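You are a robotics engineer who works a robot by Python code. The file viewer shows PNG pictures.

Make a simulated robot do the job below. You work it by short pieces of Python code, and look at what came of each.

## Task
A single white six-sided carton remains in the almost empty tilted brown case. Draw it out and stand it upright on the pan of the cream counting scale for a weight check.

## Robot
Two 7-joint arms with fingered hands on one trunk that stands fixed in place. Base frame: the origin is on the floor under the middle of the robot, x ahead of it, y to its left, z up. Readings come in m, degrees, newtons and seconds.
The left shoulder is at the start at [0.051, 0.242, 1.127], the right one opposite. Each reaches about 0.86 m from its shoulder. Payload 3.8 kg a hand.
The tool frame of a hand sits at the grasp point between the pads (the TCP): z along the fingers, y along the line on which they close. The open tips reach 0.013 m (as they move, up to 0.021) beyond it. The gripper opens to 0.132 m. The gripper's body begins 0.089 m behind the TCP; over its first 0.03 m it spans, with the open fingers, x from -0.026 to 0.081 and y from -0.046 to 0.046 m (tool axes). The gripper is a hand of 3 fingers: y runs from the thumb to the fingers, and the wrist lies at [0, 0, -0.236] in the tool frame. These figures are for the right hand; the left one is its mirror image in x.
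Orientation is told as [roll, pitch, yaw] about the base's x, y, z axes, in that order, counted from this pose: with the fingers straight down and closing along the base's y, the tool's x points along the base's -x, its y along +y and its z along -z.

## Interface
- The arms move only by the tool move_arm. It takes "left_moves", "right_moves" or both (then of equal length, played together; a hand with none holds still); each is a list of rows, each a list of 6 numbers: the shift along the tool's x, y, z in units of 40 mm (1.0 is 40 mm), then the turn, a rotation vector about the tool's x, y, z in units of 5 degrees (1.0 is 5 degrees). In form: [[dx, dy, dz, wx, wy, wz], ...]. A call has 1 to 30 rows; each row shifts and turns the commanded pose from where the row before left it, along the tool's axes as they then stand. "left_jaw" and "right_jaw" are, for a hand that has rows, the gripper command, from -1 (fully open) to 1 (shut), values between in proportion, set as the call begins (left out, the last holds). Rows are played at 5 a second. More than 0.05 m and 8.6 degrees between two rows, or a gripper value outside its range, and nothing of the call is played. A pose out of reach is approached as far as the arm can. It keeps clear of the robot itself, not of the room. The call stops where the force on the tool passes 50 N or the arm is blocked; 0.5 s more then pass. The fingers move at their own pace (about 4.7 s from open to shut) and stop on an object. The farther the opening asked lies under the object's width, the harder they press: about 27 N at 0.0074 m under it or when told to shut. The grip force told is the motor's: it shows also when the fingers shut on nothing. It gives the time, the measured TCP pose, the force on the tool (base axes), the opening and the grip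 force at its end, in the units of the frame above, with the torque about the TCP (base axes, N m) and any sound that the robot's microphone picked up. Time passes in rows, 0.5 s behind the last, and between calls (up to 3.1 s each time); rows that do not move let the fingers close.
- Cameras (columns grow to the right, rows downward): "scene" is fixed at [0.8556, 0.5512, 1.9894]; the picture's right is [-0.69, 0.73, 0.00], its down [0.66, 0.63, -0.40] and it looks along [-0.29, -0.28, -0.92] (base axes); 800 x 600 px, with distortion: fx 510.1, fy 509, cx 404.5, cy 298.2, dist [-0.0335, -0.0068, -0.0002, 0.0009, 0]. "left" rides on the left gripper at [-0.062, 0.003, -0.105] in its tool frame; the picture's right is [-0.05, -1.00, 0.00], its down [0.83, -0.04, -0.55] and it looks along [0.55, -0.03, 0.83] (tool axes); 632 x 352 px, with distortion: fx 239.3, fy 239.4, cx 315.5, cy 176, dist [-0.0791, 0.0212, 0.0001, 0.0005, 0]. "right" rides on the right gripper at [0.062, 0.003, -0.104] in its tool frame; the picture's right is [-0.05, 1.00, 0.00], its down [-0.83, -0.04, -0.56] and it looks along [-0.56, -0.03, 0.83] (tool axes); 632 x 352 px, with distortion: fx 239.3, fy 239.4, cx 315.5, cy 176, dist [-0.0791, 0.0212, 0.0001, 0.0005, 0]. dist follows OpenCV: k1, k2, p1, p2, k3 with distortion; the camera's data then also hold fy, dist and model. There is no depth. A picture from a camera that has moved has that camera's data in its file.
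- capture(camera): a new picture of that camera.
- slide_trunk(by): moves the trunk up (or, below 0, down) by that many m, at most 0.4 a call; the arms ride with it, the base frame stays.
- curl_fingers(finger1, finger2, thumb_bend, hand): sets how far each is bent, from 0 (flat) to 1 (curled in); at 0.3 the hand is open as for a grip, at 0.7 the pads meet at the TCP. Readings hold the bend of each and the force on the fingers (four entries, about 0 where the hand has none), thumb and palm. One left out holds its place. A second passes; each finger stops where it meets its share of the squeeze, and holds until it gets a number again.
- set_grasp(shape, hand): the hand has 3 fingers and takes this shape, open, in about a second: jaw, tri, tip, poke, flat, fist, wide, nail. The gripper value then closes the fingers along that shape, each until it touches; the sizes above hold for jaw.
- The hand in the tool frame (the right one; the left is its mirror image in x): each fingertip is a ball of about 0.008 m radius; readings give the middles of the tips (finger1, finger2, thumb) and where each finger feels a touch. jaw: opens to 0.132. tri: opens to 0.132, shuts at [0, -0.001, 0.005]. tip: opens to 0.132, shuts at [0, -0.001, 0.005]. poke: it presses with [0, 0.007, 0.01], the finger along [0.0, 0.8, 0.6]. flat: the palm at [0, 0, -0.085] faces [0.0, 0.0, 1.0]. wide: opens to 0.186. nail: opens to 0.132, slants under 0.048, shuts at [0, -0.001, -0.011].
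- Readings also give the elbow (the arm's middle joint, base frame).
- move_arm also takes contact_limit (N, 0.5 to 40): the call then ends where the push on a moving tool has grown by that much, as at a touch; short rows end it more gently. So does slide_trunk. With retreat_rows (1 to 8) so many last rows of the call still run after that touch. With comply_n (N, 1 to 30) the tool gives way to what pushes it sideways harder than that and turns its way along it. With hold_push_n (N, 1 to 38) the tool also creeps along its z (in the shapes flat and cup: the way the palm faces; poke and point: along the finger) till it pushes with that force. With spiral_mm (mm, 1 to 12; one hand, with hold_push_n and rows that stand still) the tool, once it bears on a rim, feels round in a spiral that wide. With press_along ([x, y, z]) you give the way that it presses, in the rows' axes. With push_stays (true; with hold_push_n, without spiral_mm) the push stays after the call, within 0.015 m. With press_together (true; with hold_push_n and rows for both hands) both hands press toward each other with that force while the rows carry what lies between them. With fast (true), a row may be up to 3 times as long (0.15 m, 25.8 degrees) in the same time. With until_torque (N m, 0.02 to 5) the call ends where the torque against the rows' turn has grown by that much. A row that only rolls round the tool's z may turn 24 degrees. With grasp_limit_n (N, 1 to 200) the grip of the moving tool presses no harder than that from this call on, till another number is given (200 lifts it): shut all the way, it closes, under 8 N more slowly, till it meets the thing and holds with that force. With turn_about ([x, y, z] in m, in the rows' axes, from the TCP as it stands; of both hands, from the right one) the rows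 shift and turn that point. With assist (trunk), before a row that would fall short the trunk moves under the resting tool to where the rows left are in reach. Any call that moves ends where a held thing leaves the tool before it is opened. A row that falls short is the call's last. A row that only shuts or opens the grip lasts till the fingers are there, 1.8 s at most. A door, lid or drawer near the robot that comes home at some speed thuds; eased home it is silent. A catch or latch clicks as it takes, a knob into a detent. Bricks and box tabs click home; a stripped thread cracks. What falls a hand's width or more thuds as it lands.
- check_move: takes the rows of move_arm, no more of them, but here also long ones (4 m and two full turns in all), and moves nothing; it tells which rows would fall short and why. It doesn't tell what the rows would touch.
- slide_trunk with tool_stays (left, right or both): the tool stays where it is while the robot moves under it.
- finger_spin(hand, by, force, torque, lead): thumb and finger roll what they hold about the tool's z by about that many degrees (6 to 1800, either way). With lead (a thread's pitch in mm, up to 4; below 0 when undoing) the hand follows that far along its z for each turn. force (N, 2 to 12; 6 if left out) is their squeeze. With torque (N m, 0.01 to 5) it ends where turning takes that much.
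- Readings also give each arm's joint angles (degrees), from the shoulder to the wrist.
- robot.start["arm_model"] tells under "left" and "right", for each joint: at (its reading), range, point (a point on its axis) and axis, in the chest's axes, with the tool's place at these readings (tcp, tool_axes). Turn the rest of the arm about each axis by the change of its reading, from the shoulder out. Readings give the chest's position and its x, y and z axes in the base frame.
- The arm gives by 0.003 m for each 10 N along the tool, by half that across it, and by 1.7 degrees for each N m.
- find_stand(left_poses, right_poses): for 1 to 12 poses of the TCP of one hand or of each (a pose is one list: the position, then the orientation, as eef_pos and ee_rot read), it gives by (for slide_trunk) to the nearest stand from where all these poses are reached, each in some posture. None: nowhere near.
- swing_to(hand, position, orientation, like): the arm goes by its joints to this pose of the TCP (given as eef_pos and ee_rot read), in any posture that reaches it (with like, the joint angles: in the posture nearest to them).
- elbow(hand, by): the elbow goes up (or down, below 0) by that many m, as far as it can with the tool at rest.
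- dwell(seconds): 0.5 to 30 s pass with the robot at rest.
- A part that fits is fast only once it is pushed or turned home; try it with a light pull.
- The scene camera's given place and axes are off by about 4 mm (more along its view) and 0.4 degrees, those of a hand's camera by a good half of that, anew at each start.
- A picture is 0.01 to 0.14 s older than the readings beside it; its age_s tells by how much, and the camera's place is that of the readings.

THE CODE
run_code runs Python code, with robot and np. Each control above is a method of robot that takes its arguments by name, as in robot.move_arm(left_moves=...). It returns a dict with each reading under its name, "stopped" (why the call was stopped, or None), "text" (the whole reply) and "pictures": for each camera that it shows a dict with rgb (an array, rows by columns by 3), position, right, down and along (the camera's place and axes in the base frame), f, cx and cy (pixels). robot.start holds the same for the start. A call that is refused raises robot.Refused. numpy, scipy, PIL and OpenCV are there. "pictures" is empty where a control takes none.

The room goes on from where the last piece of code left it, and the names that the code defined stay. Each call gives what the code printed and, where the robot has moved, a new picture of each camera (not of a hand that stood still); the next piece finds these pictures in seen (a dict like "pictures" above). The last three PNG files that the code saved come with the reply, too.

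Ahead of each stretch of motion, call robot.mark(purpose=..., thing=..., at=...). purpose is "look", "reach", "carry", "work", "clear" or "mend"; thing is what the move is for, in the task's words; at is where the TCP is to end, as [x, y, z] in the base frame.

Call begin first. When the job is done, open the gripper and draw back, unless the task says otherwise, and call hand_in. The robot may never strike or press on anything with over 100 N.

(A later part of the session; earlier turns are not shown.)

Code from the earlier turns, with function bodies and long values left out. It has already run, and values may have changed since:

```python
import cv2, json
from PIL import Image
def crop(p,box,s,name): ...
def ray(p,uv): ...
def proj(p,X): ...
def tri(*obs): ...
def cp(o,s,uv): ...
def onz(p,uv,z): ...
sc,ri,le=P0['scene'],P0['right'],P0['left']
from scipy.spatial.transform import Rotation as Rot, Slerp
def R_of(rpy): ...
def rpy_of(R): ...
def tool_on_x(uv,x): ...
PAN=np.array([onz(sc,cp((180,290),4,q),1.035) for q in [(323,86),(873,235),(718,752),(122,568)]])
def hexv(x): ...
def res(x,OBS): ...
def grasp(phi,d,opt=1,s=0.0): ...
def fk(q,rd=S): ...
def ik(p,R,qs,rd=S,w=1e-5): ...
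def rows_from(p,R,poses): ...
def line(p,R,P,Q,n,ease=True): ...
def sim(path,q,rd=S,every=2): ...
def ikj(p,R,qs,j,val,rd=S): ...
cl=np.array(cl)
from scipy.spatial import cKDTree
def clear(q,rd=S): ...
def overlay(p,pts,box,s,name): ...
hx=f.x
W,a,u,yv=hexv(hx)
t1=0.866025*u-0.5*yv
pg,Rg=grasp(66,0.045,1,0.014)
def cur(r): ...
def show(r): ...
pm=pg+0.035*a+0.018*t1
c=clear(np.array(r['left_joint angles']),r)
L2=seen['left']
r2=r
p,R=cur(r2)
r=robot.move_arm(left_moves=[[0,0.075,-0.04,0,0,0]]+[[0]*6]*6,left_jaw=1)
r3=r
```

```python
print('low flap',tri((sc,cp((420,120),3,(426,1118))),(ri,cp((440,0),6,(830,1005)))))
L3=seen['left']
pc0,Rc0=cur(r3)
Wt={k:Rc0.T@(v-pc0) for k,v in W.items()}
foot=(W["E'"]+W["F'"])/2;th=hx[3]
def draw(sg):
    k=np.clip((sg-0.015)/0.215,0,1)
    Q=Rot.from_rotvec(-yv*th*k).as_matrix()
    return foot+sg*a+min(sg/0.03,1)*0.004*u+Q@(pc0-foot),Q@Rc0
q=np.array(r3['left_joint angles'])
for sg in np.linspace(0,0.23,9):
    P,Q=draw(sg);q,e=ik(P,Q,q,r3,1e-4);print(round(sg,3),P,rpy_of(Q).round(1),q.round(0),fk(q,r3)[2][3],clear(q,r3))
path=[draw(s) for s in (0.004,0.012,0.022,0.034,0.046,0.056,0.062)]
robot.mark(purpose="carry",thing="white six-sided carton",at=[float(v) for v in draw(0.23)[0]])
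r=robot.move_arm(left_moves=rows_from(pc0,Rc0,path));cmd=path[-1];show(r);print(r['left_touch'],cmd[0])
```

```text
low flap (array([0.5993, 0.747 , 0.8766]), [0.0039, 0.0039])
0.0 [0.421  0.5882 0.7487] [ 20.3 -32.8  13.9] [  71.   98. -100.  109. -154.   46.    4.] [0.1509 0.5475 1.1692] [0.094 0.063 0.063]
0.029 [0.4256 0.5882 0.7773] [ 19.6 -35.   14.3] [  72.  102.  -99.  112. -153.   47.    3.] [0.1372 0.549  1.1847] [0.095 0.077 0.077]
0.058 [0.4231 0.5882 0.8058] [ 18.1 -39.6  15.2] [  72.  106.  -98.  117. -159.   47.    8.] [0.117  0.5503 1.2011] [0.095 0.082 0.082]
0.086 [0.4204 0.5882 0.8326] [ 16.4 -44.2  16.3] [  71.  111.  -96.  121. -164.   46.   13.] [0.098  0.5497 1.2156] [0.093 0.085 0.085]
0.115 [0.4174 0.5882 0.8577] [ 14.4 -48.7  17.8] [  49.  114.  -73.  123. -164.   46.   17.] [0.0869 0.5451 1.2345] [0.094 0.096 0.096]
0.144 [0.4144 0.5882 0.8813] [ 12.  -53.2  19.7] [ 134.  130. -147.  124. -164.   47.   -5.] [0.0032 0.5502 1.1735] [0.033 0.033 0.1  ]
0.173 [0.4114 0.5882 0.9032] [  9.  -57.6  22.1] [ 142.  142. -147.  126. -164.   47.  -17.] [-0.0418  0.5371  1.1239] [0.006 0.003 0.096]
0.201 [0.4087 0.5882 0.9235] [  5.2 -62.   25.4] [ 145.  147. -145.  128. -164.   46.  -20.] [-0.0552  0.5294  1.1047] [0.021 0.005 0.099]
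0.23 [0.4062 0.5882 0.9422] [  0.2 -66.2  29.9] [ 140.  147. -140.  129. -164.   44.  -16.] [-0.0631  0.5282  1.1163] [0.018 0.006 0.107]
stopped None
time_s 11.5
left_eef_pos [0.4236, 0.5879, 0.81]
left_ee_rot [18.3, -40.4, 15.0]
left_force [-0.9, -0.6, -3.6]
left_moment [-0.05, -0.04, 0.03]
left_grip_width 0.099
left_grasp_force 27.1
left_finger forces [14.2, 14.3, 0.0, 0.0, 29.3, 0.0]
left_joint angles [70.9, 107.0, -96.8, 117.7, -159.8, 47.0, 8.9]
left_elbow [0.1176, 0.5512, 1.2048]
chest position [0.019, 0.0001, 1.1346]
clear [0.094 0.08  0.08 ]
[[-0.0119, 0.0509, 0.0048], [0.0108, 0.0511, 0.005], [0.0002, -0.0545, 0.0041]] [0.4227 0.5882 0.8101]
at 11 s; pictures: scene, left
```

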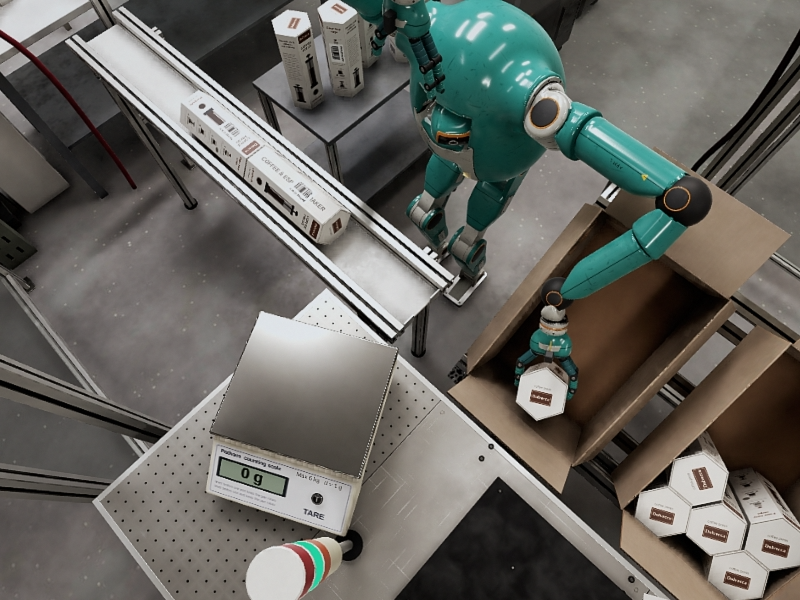

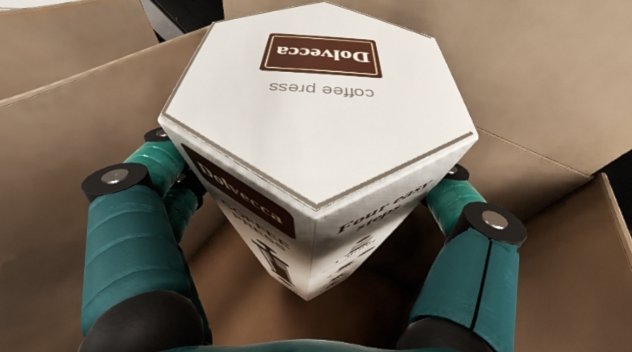

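```python
from scipy.interpolate import CubicSpline, PchipInterpolator
r4=r
def ori(tilt,yaw): return Rot.from_euler('z',yaw,degrees=True).as_matrix()@Rot.from_rotvec(-yv*(th-np.radians(tilt))).as_matrix()@Rc0
tilt0=np.degrees(th*(1-(0.062-0.015)/0.215))
wp=np.array([[*cmd[0],tilt0,0],[0.47,0.587,0.93,21,0],[0.515,0.575,1.08,9,0],[0.56,0.535,1.225,1,-4],[0.645,0.43,1.312,0,-14],[0.785,0.268,1.298,0,-28]])
sl=np.r_[0,np.cumsum(np.linalg.norm(np.diff(wp[:,:3],axis=0),axis=1))]
cs=CubicSpline(sl,wp[:,:3],bc_type='natural');pc=PchipInterpolator(sl,wp[:,3:])
N=28;v=np.minimum(np.minimum((np.arange(N)+1)/4,1),(N-np.arange(N))/5);ss=np.cumsum(v)/v.sum()*sl[-1]
path=[(cs(s),ori(*pc(s))) for s in ss]
ob=[cl]
g=np.mgrid[0.6155:1.0:0.01,0.07:0.9:0.01].reshape(2,-1).T;ob.append(np.c_[g,np.full(len(g),0.893)])
g=np.mgrid[0:1:30j,0:1:30j].reshape(2,-1).T
pan=PAN[0]+g[:,:1]*(PAN[1]-PAN[0])+g[:,1:]*(PAN[3]-PAN[0])
ob+=[pan-[0,0,d] for d in np.linspace(0,0.14,10)]
T2=cKDTree(np.vstack(ob))
ks='ABCDEF';cpts=np.vstack([np.linspace(Wt[k],Wt[k+"'"],15) for k in ks]+[np.linspace(Wt[ks[i]+"'"],Wt[ks[i-1]+"'"],6) for i in range(6)])
q=np.array(r4['left_joint angles'])
for i,(P,Q) in enumerate(path):
    q,e=ik(P,Q,q,r4,1e-4);print(i,P,rpy_of(Q).round(0),q.round(0),round(e,4),clear(q,r4),round(T2.query(cpts@Q.T+P)[0].min(),3))
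rows=rows_from(*cmd,path)
print(robot.check_move(left_moves=rows)['text'])
```

```text
0 [0.4259 0.5882 0.8178] [ 18. -41.  15.] [  72.  108.  -96.  118. -158.   47.    8.] 0.0 [0.094 0.088 0.088] 0.002
1 [0.4323 0.5882 0.8333] [ 17. -41.  16.] [  73.  109.  -95.  118. -156.   47.    5.] 0.0 [0.095 0.1   0.1  ] 0.003
2 [0.4417 0.5882 0.8565] [ 17. -43.  16.] [  75.  111.  -94.  119. -153.   47.    2.] 0.0 [0.096 0.118 0.118] 0.003
3 [0.4541 0.588  0.8875] [ 16. -44.  16.] [  77.  113.  -91.  119. -149.   47.   -2.] 0.0 [0.096 0.131 0.141] 0.005
4 [0.4659 0.5873 0.9187] [ 16. -46.  17.] [  80.  115.  -89.  120. -145.   48.   -5.] 0.0 [0.097 0.131 0.165] 0.008
5 [0.477  0.5862 0.9501] [ 15. -48.  18.] [  82.  116.  -86.  120. -141.   49.   -8.] 0.0 [0.097 0.13  0.189] 0.008
6 [0.4873 0.5845 0.9816] [ 13. -51.  19.] [  84.  118.  -84.  120. -139.   49.  -11.] 0.0 [0.096 0.129 0.211] 0.009
7 [0.4969 0.5821 1.0134] [ 12. -53.  20.] [  86.  119.  -81.  120. -136.   50.  -12.] 0.0 [0.096 0.127 0.232] 0.025
8 [0.506  0.579  1.0455] [ 10. -56.  21.] [  88.  119.  -78.  119. -134.   51.  -14.] 0.0 [0.096 0.127 0.253] 0.061
9 [0.5145 0.5753 1.0779] [  9. -58.  22.] [  90.  119.  -76.  118. -131.   53.  -16.] 0.0 [0.096 0.127 0.275] 0.063
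10 [0.5226 0.5706 1.1106] [  7. -60.  23.] [  92.  119.  -73.  117. -129.   55.  -19.] 0.0 [0.097 0.128 0.297] 0.052
11 [0.531  0.5646 1.1429] [  5. -62.  24.] [  95.  118.  -70.  116. -126.   56.  -22.] 0.0 [0.099 0.13  0.32 ] 0.041
12 [0.5401 0.5565 1.1742] [  3. -64.  25.] [  97.  117.  -67.  114. -124.   58.  -25.] 0.0 [0.101 0.134 0.342] 0.053
13 [0.5506 0.5456 1.2039] [  2. -65.  25.] [  99.  115.  -64.  112. -122.   61.  -28.] 0.0 [0.106 0.141 0.365] 0.081
14 [0.5632 0.5313 1.2312] [  1. -65.  25.] [ 102.  111.  -62.  109. -120.   64.  -32.] 0.0 [0.113 0.153 0.391] 0.109
15 [0.5781 0.5132 1.2555] [  1. -66.  23.] [ 105.  107.  -60.  105. -119.   68.  -35.] 0.0 [0.121 0.169 0.417] 0.133
16 [0.595  0.4922 1.2764] [  1. -66.  22.] [ 108.  102.  -58.  102. -119.   70.  -38.] 0.0 [0.132 0.187 0.442] 0.108
17 [0.6135 0.469  1.2936] [  0. -66.  19.] [ 111.   97.  -58.   98. -119.   72.  -40.] 0.0 [0.142 0.206 0.465] 0.082
18 [0.6333 0.4444 1.3066] [  0. -66.  17.] [ 113.   92.  -58.   94. -119.   73.  -42.] 0.0 [0.153 0.225 0.487] 0.061
19 [0.6538 0.4193 1.315 ] [  0. -66.  15.] [ 115.   87.  -58.   90. -120.   73.  -44.] 0.0 [0.163 0.243 0.506] 0.052
20 [0.6749 0.3942 1.319 ] [  0. -66.  13.] [ 116.   82.  -58.   86. -120.   73.  -45.] 0.0 [0.172 0.259 0.523] 0.055
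21 [0.6964 0.369  1.3193] [  0. -66.  11.] [ 117.   78.  -59.   82. -121.   71.  -46.] 0.0 [0.18  0.273 0.538] 0.056
22 [0.7182 0.3438 1.3166] [  0. -66.   9.] [ 117.   73.  -59.   78. -121.   70.  -48.] 0.0 [0.186 0.284 0.551] 0.053
23 [0.7403 0.3185 1.3116] [  0. -66.   6.] [ 118.   69.  -60.   74. -122.   67.  -49.] 0.0 [0.193 0.294 0.563] 0.048
24 [0.7582 0.2983 1.3066] [  0. -66.   5.] [ 118.   65.  -60.   70. -122.   65.  -51.] 0.0 [0.197 0.301 0.573] 0.043
25 [0.7716 0.2832 1.3024] [  0. -66.   3.] [ 118.   62.  -61.   66. -122.   63.  -52.] 0.0 [0.2   0.307 0.58 ] 0.039
26 [0.7805 0.2731 1.2995] [  0. -66.   2.] [ 118.   60.  -61.   64. -122.   62.  -53.] 0.0 [0.202 0.311 0.584] 0.036
27 [0.785 0.268 1.298] [  0. -66.   2.] [ 118.   59.  -61.   62. -122.   62.  -54.] 0.0 [0.203 0.314 0.587] 0.034
every row is in reach
left fingertips at the last pose, as now bent (base frame): [[0.794, 0.322, 1.305], [0.784, 0.322, 1.283], [0.792, 0.205, 1.294]]
at 11 s; pictures: scene
```

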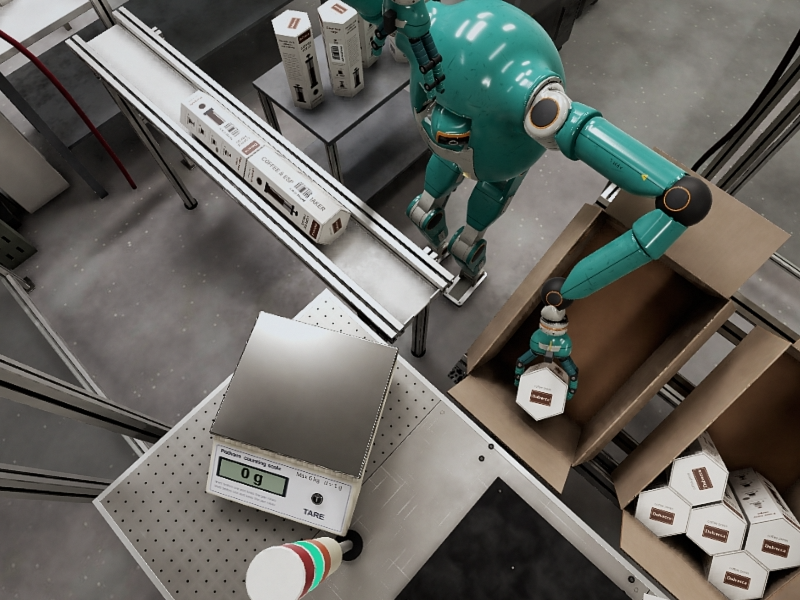

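```python
wp[1]=[0.458,0.587,0.93,22,0];wp[2]=[0.505,0.575,1.08,9.5,0];wp[3]=[0.555,0.535,1.225,1,-4];wp[5,:3]=[0.79,0.264,1.296]
sl=np.r_[0,np.cumsum(np.linalg.norm(np.diff(wp[:,:3],axis=0),axis=1))]
cs=CubicSpline(sl,wp[:,:3],bc_type='natural');pc=PchipInterpolator(sl,wp[:,3:])
ss=np.cumsum(v)/v.sum()*sl[-1]
path=[(cs(s),ori(*pc(s))) for s in ss]
q=np.array(r4['left_joint angles']);info=[]
for P,Q in path:
    q,e=ik(P,Q,q,r4,1e-4);info.append([q[4],clear(q,r4).min(),T2.query(cpts@Q.T+P)[0].min()])
info=np.array(info);print(info.T.round(3))
rows=rows_from(*cmd,path)
ck=robot.check_move(left_moves=rows)['text'];print(ck)
if ck.startswith('every row') and info[:,0].min()>-162 and info[:,1].min()>0.08:
    robot.mark(purpose="carry",thing="white six-sided carton",at=[0.795,0.26,1.262])
    r=robot.move_arm(left_moves=rows);cmd=path[-1];show(r);print(r.get('left_touch'),cmd[0])
```

```text
[[-158.193 -155.811 -152.304 -147.773 -143.448 -139.743 -137.097 -134.952 -132.766 -130.095 -127.466 -125.144 -122.981 -121.023 -119.511 -118.749
  -118.572 -118.787 -119.286 -120.01  -120.741 -121.411 -121.975 -122.372 -122.509 -122.462 -122.338 -122.242]
 [   0.088    0.095    0.096    0.095    0.095    0.095    0.095    0.094    0.094    0.095    0.096    0.097    0.1      0.105    0.112    0.122
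     0.132    0.143    0.154    0.164    0.173    0.181    0.188    0.194    0.198    0.201    0.203    0.204]
 [   0.002    0.005    0.009    0.016    0.019    0.022    0.024    0.031    0.065    0.072    0.06     0.048    0.06     0.086    0.113    0.133
     0.105    0.079    0.059    0.052    0.055    0.055    0.052    0.047    0.041    0.037    0.034    0.032]]
every row is in reach
left fingertips at the last pose, as now bent (base frame): [[0.799, 0.318, 1.303], [0.789, 0.318, 1.281], [0.797, 0.201, 1.292]]
stopped None
time_s 17.5
left_eef_pos [0.7913, 0.2599, 1.2941]
left_ee_rot [0.7, -66.1, 1.4]
left_force [0.2, -0.7, -4.6]
left_moment [0.03, 0.07, 0.03]
left_grip_width 0.0989
left_grasp_force 26.2
left_finger forces [14.4, 14.6, 0.0, 0.1, 29.1, 0.0]
left_joint angles [119.0, 57.4, -61.1, 60.9, -122.0, 61.4, -54.1]
left_elbow [0.34, 0.3716, 1.2519]
chest position [0.0219, -0.0002, 1.1325]
clear [0.205 0.318 0.591]
[[-0.0117, 0.0505, 0.005], [0.011, 0.0517, 0.0052], [-0.0004, -0.0548, 0.004]] [0.79  0.264 1.296]
at 17 s; pictures: scene, left
```

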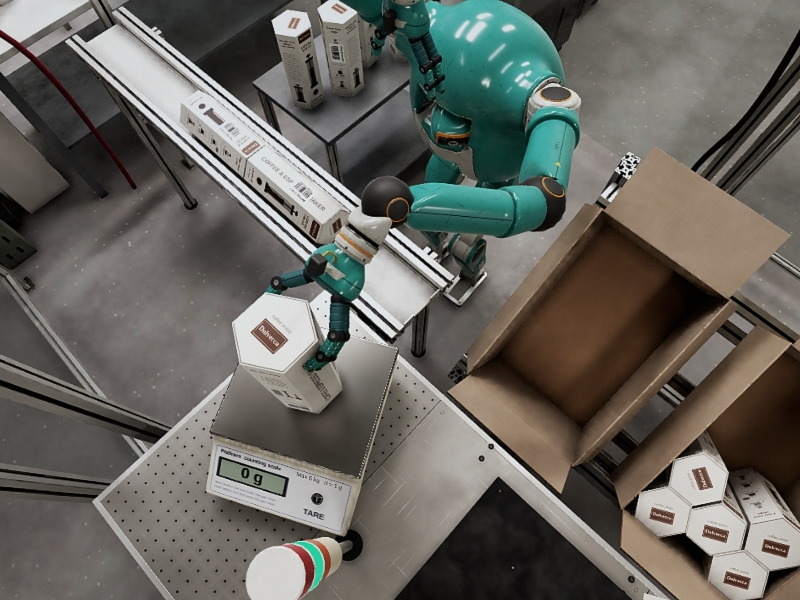

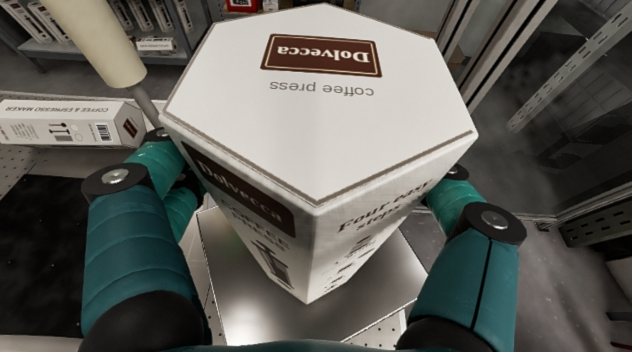

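```python
r5=r;L5=seen['left'];S5=seen['scene']
p,R=cur(r5);Wn={k:R@v+p for k,v in Wt.items()}
print(Wn)
overlay(S5,Wn,(210,270,410,440),6,'a.png')
overlay(L5,{**Wn,**{f'p{i}':PAN[i] for i in range(4)}},(130,0,500,352),3,'b.png')
```

```text
{'A': array([0.7761, 0.2037, 1.3372]), "A'": array([0.7755, 0.2047, 1.0654]), 'B': array([0.7432, 0.2563, 1.3375]), "B'": array([0.7426, 0.2573, 1.0656]), 'C': array([0.7723, 0.311 , 1.3376]), "C'": array([0.7717, 0.312 , 1.0658]), 'D': array([0.8343, 0.3132, 1.3375]), "D'": array([0.8337, 0.3142, 1.0656]), 'E': array([0.8671, 0.2606, 1.3372]), "E'": array([0.8666, 0.2616, 1.0654]), 'F': array([0.838 , 0.2059, 1.3371]), "F'": array([0.8375, 0.2069, 1.0652])}
at 17 s; pictures: a.png, b.png
```

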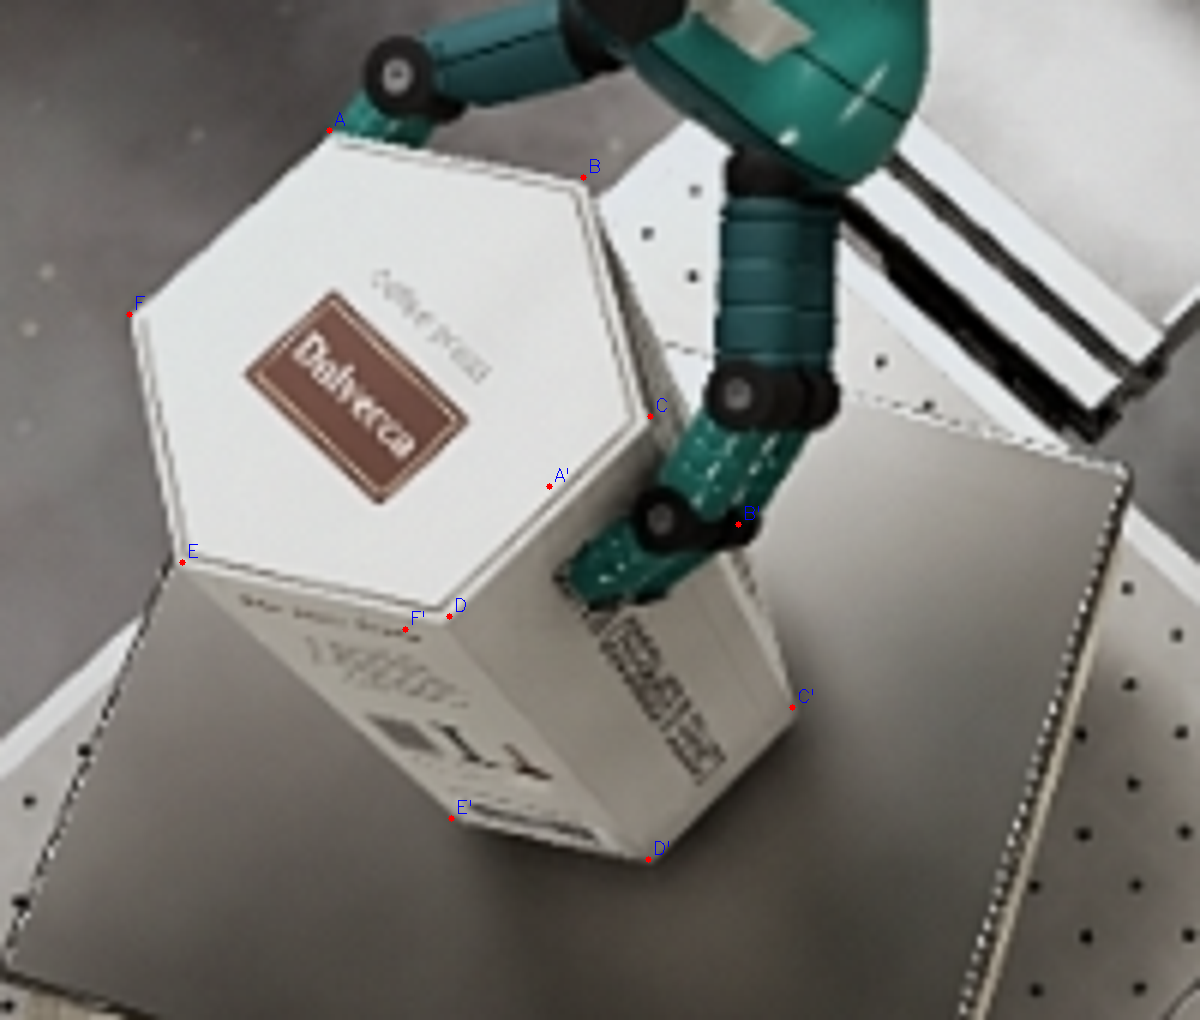

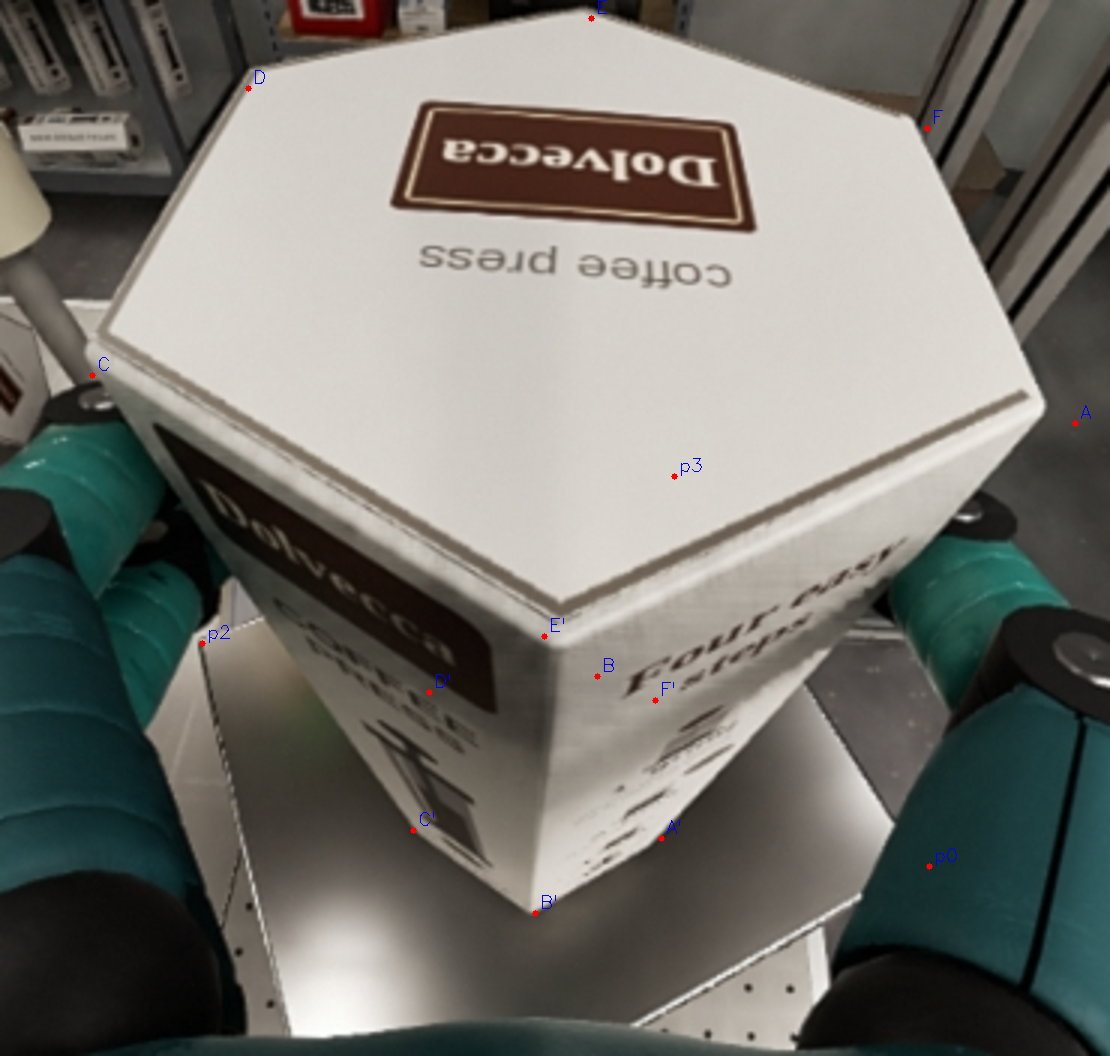

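```python
P,Q=cmd;path=[]
for dx,dz in [(0.0015,0.005)]*4+[(0,0.003)]+[(0,0.0015)]*12:
    P=P+[dx,0,-dz];path.append((P,Q))
robot.mark(purpose="carry",thing="white six-sided carton",at=[0.796,0.263,1.263])
r=robot.move_arm(left_moves=rows_from(*cmd,path),contact_limit=3.5);show(r);r6=r
crop(robot.capture(camera='scene')['pictures']['scene'],(180,270,420,560),3,'a.png')
```

```text
stopped stopped in row 4 (left hand): the force on the tool changed by as much as was asked; the commanded pose now lies on the row's line, as far along as the tool got
time_s 18.8
left_eef_pos [0.7945, 0.2599, 1.2823]
left_ee_rot [0.8, -66.0, 1.4]
left_force [-0.1, 0.3, -0.9]
left_moment [0.02, 0.07, 0.02]
left_grip_width 0.0989
left_grasp_force 27.1
left_finger forces [14.3, 14.5, 0.0, 0.0, 29.1, 0.1]
left_joint angles [117.8, 57.7, -61.3, 61.9, -122.7, 60.6, -53.1]
left_elbow [0.3421, 0.3732, 1.245]
chest position [0.0216, -0.0003, 1.1324]
clear [0.204 0.313 0.583]
at 19 s; pictures: scene, left, a.png
```

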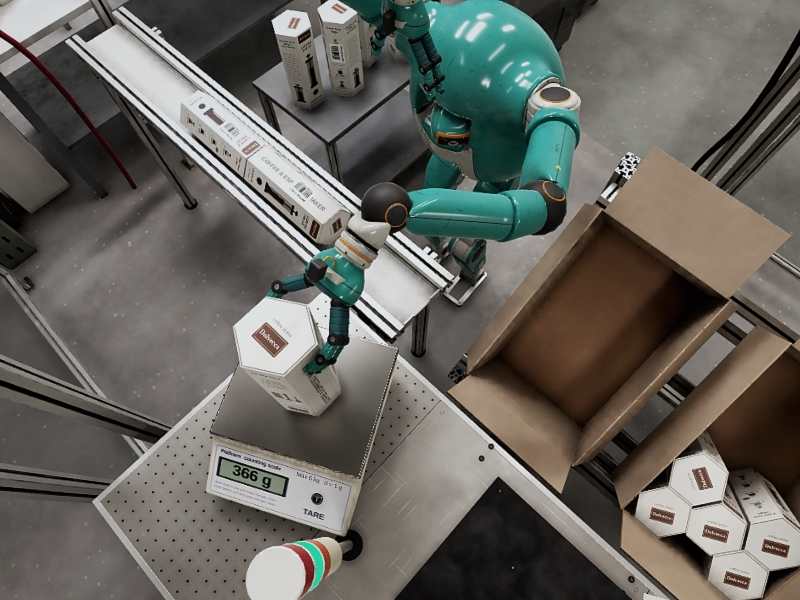

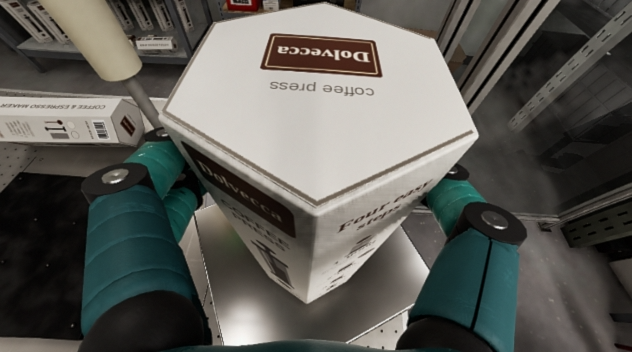

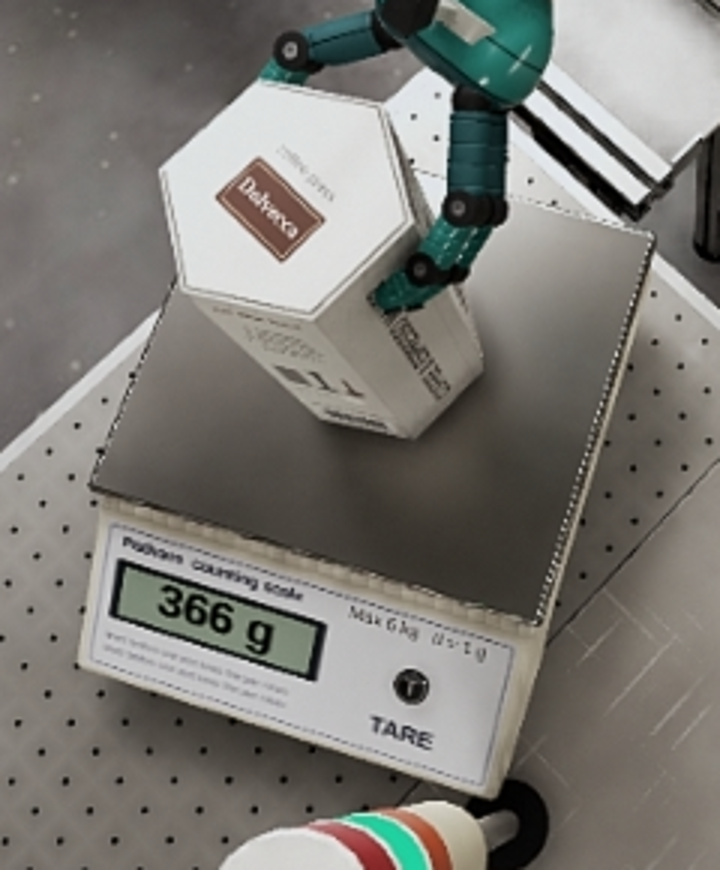

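```python
p,R=cur(r6)
d=-R[:,2].copy();d[2]*=0.5;d/=np.linalg.norm(d);pe=p+0.17*d
rows=rows_from(p,R,line(p,R,pe,R,10))
ck=robot.check_move(left_moves=rows)['text'];print(ck)
robot.mark(purpose="clear",thing="white six-sided carton",at=[float(v) for v in pe])
r=robot.move_arm(left_moves=[[0]*6],left_jaw=-1);show(r)
if r['left_grip_width']>0.128 and max(r['left_finger forces'])<0.6 and ck.startswith('every'):
    r=robot.move_arm(left_moves=rows);show(r)
```

```text
every row is in reach
left fingertips at the last pose, as now bent (base frame): [[0.636, 0.312, 1.33], [0.626, 0.312, 1.308], [0.633, 0.195, 1.319]]
stopped None
time_s 20.3
left_eef_pos [0.7942, 0.2602, 1.2821]
left_ee_rot [0.6, -66.2, 1.6]
left_force [-0.9, -0.4, -0.4]
left_moment [0.03, 0.04, 0.01]
left_grip_width 0.1315
left_grasp_force 0.1
left_finger forces [0.0, 0.0, 0.0, 0.0, 0.1, 0.0]
left_joint angles [117.6, 57.9, -61.2, 62.2, -122.7, 60.5, -52.8]
left_elbow [0.3384, 0.3755, 1.2471]
chest position [0.0215, -0.0003, 1.1325]
clear [0.204 0.312 0.582]
stopped None
time_s 22.7
left_eef_pos [0.6271, 0.2553, 1.3219]
left_ee_rot [0.7, -66.3, 1.6]
left_force [-0.8, -0.3, 0.3]
left_moment [0.02, -0.03, 0.02]
left_grip_width 0.1309
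left_grasp_force 0.1
left_finger forces [0.0, 0.0, 0.0, 0.1, 0.0, 0.0]
left_joint angles [119.2, 77.6, -54.8, 101.8, -118.1, 80.1, -36.5]
left_elbow [0.267, 0.4567, 1.2651]
chest position [0.0214, -0.0002, 1.1325]
clear [0.182 0.277 0.522]
at 23 s; pictures: scene, left
```

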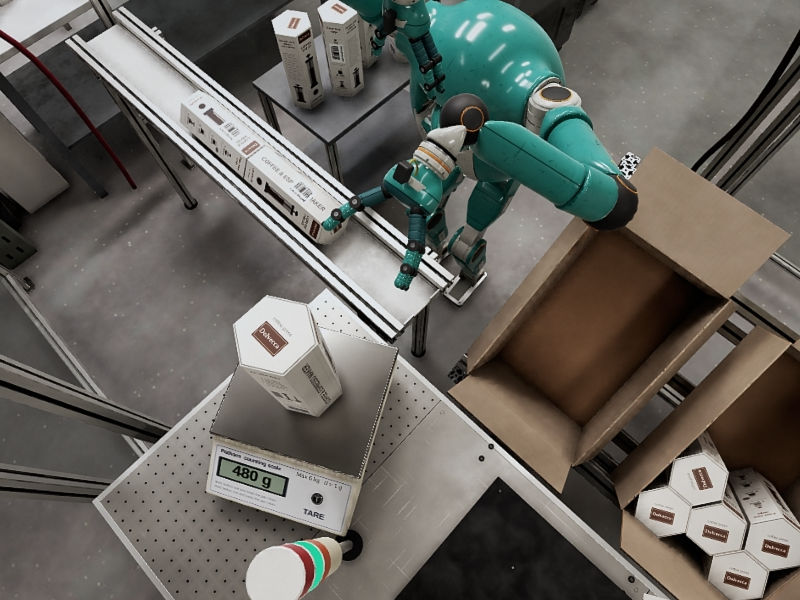

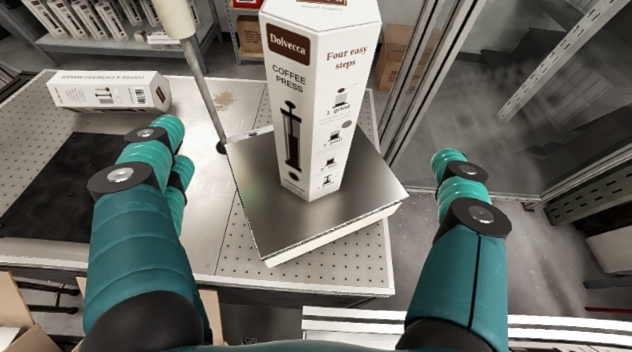

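```python
e=robot.capture(camera='scene')['pictures']['scene']
df=np.abs(cv2.GaussianBlur(e['rgb'],(3,3),0).astype(int)-cv2.GaussianBlur(sc['rgb'],(3,3),0)).max(2)
Image.fromarray(np.clip(df*4,0,255).astype('uint8')).save('a.png')
crop(e,(180,270,420,560),3,'b.png')
```

```text
at 23 s; pictures: a.png, b.png
```

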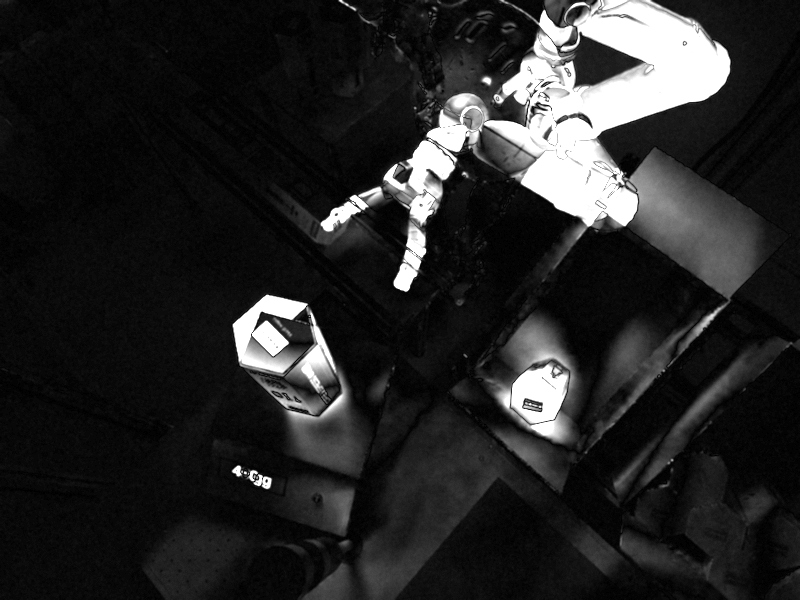

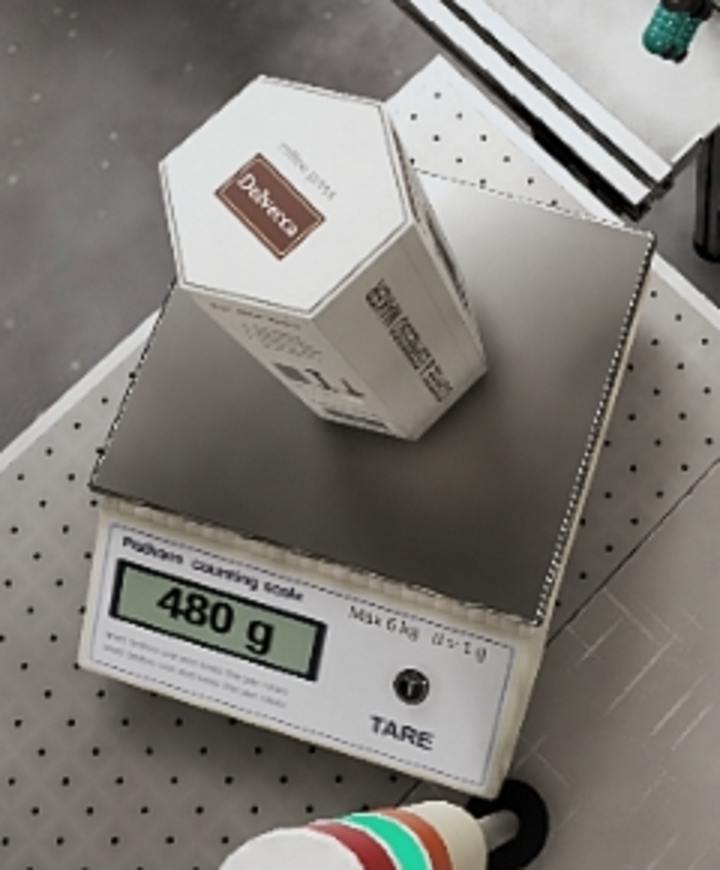

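Request:
hand_in()

```text
Handed in.
```

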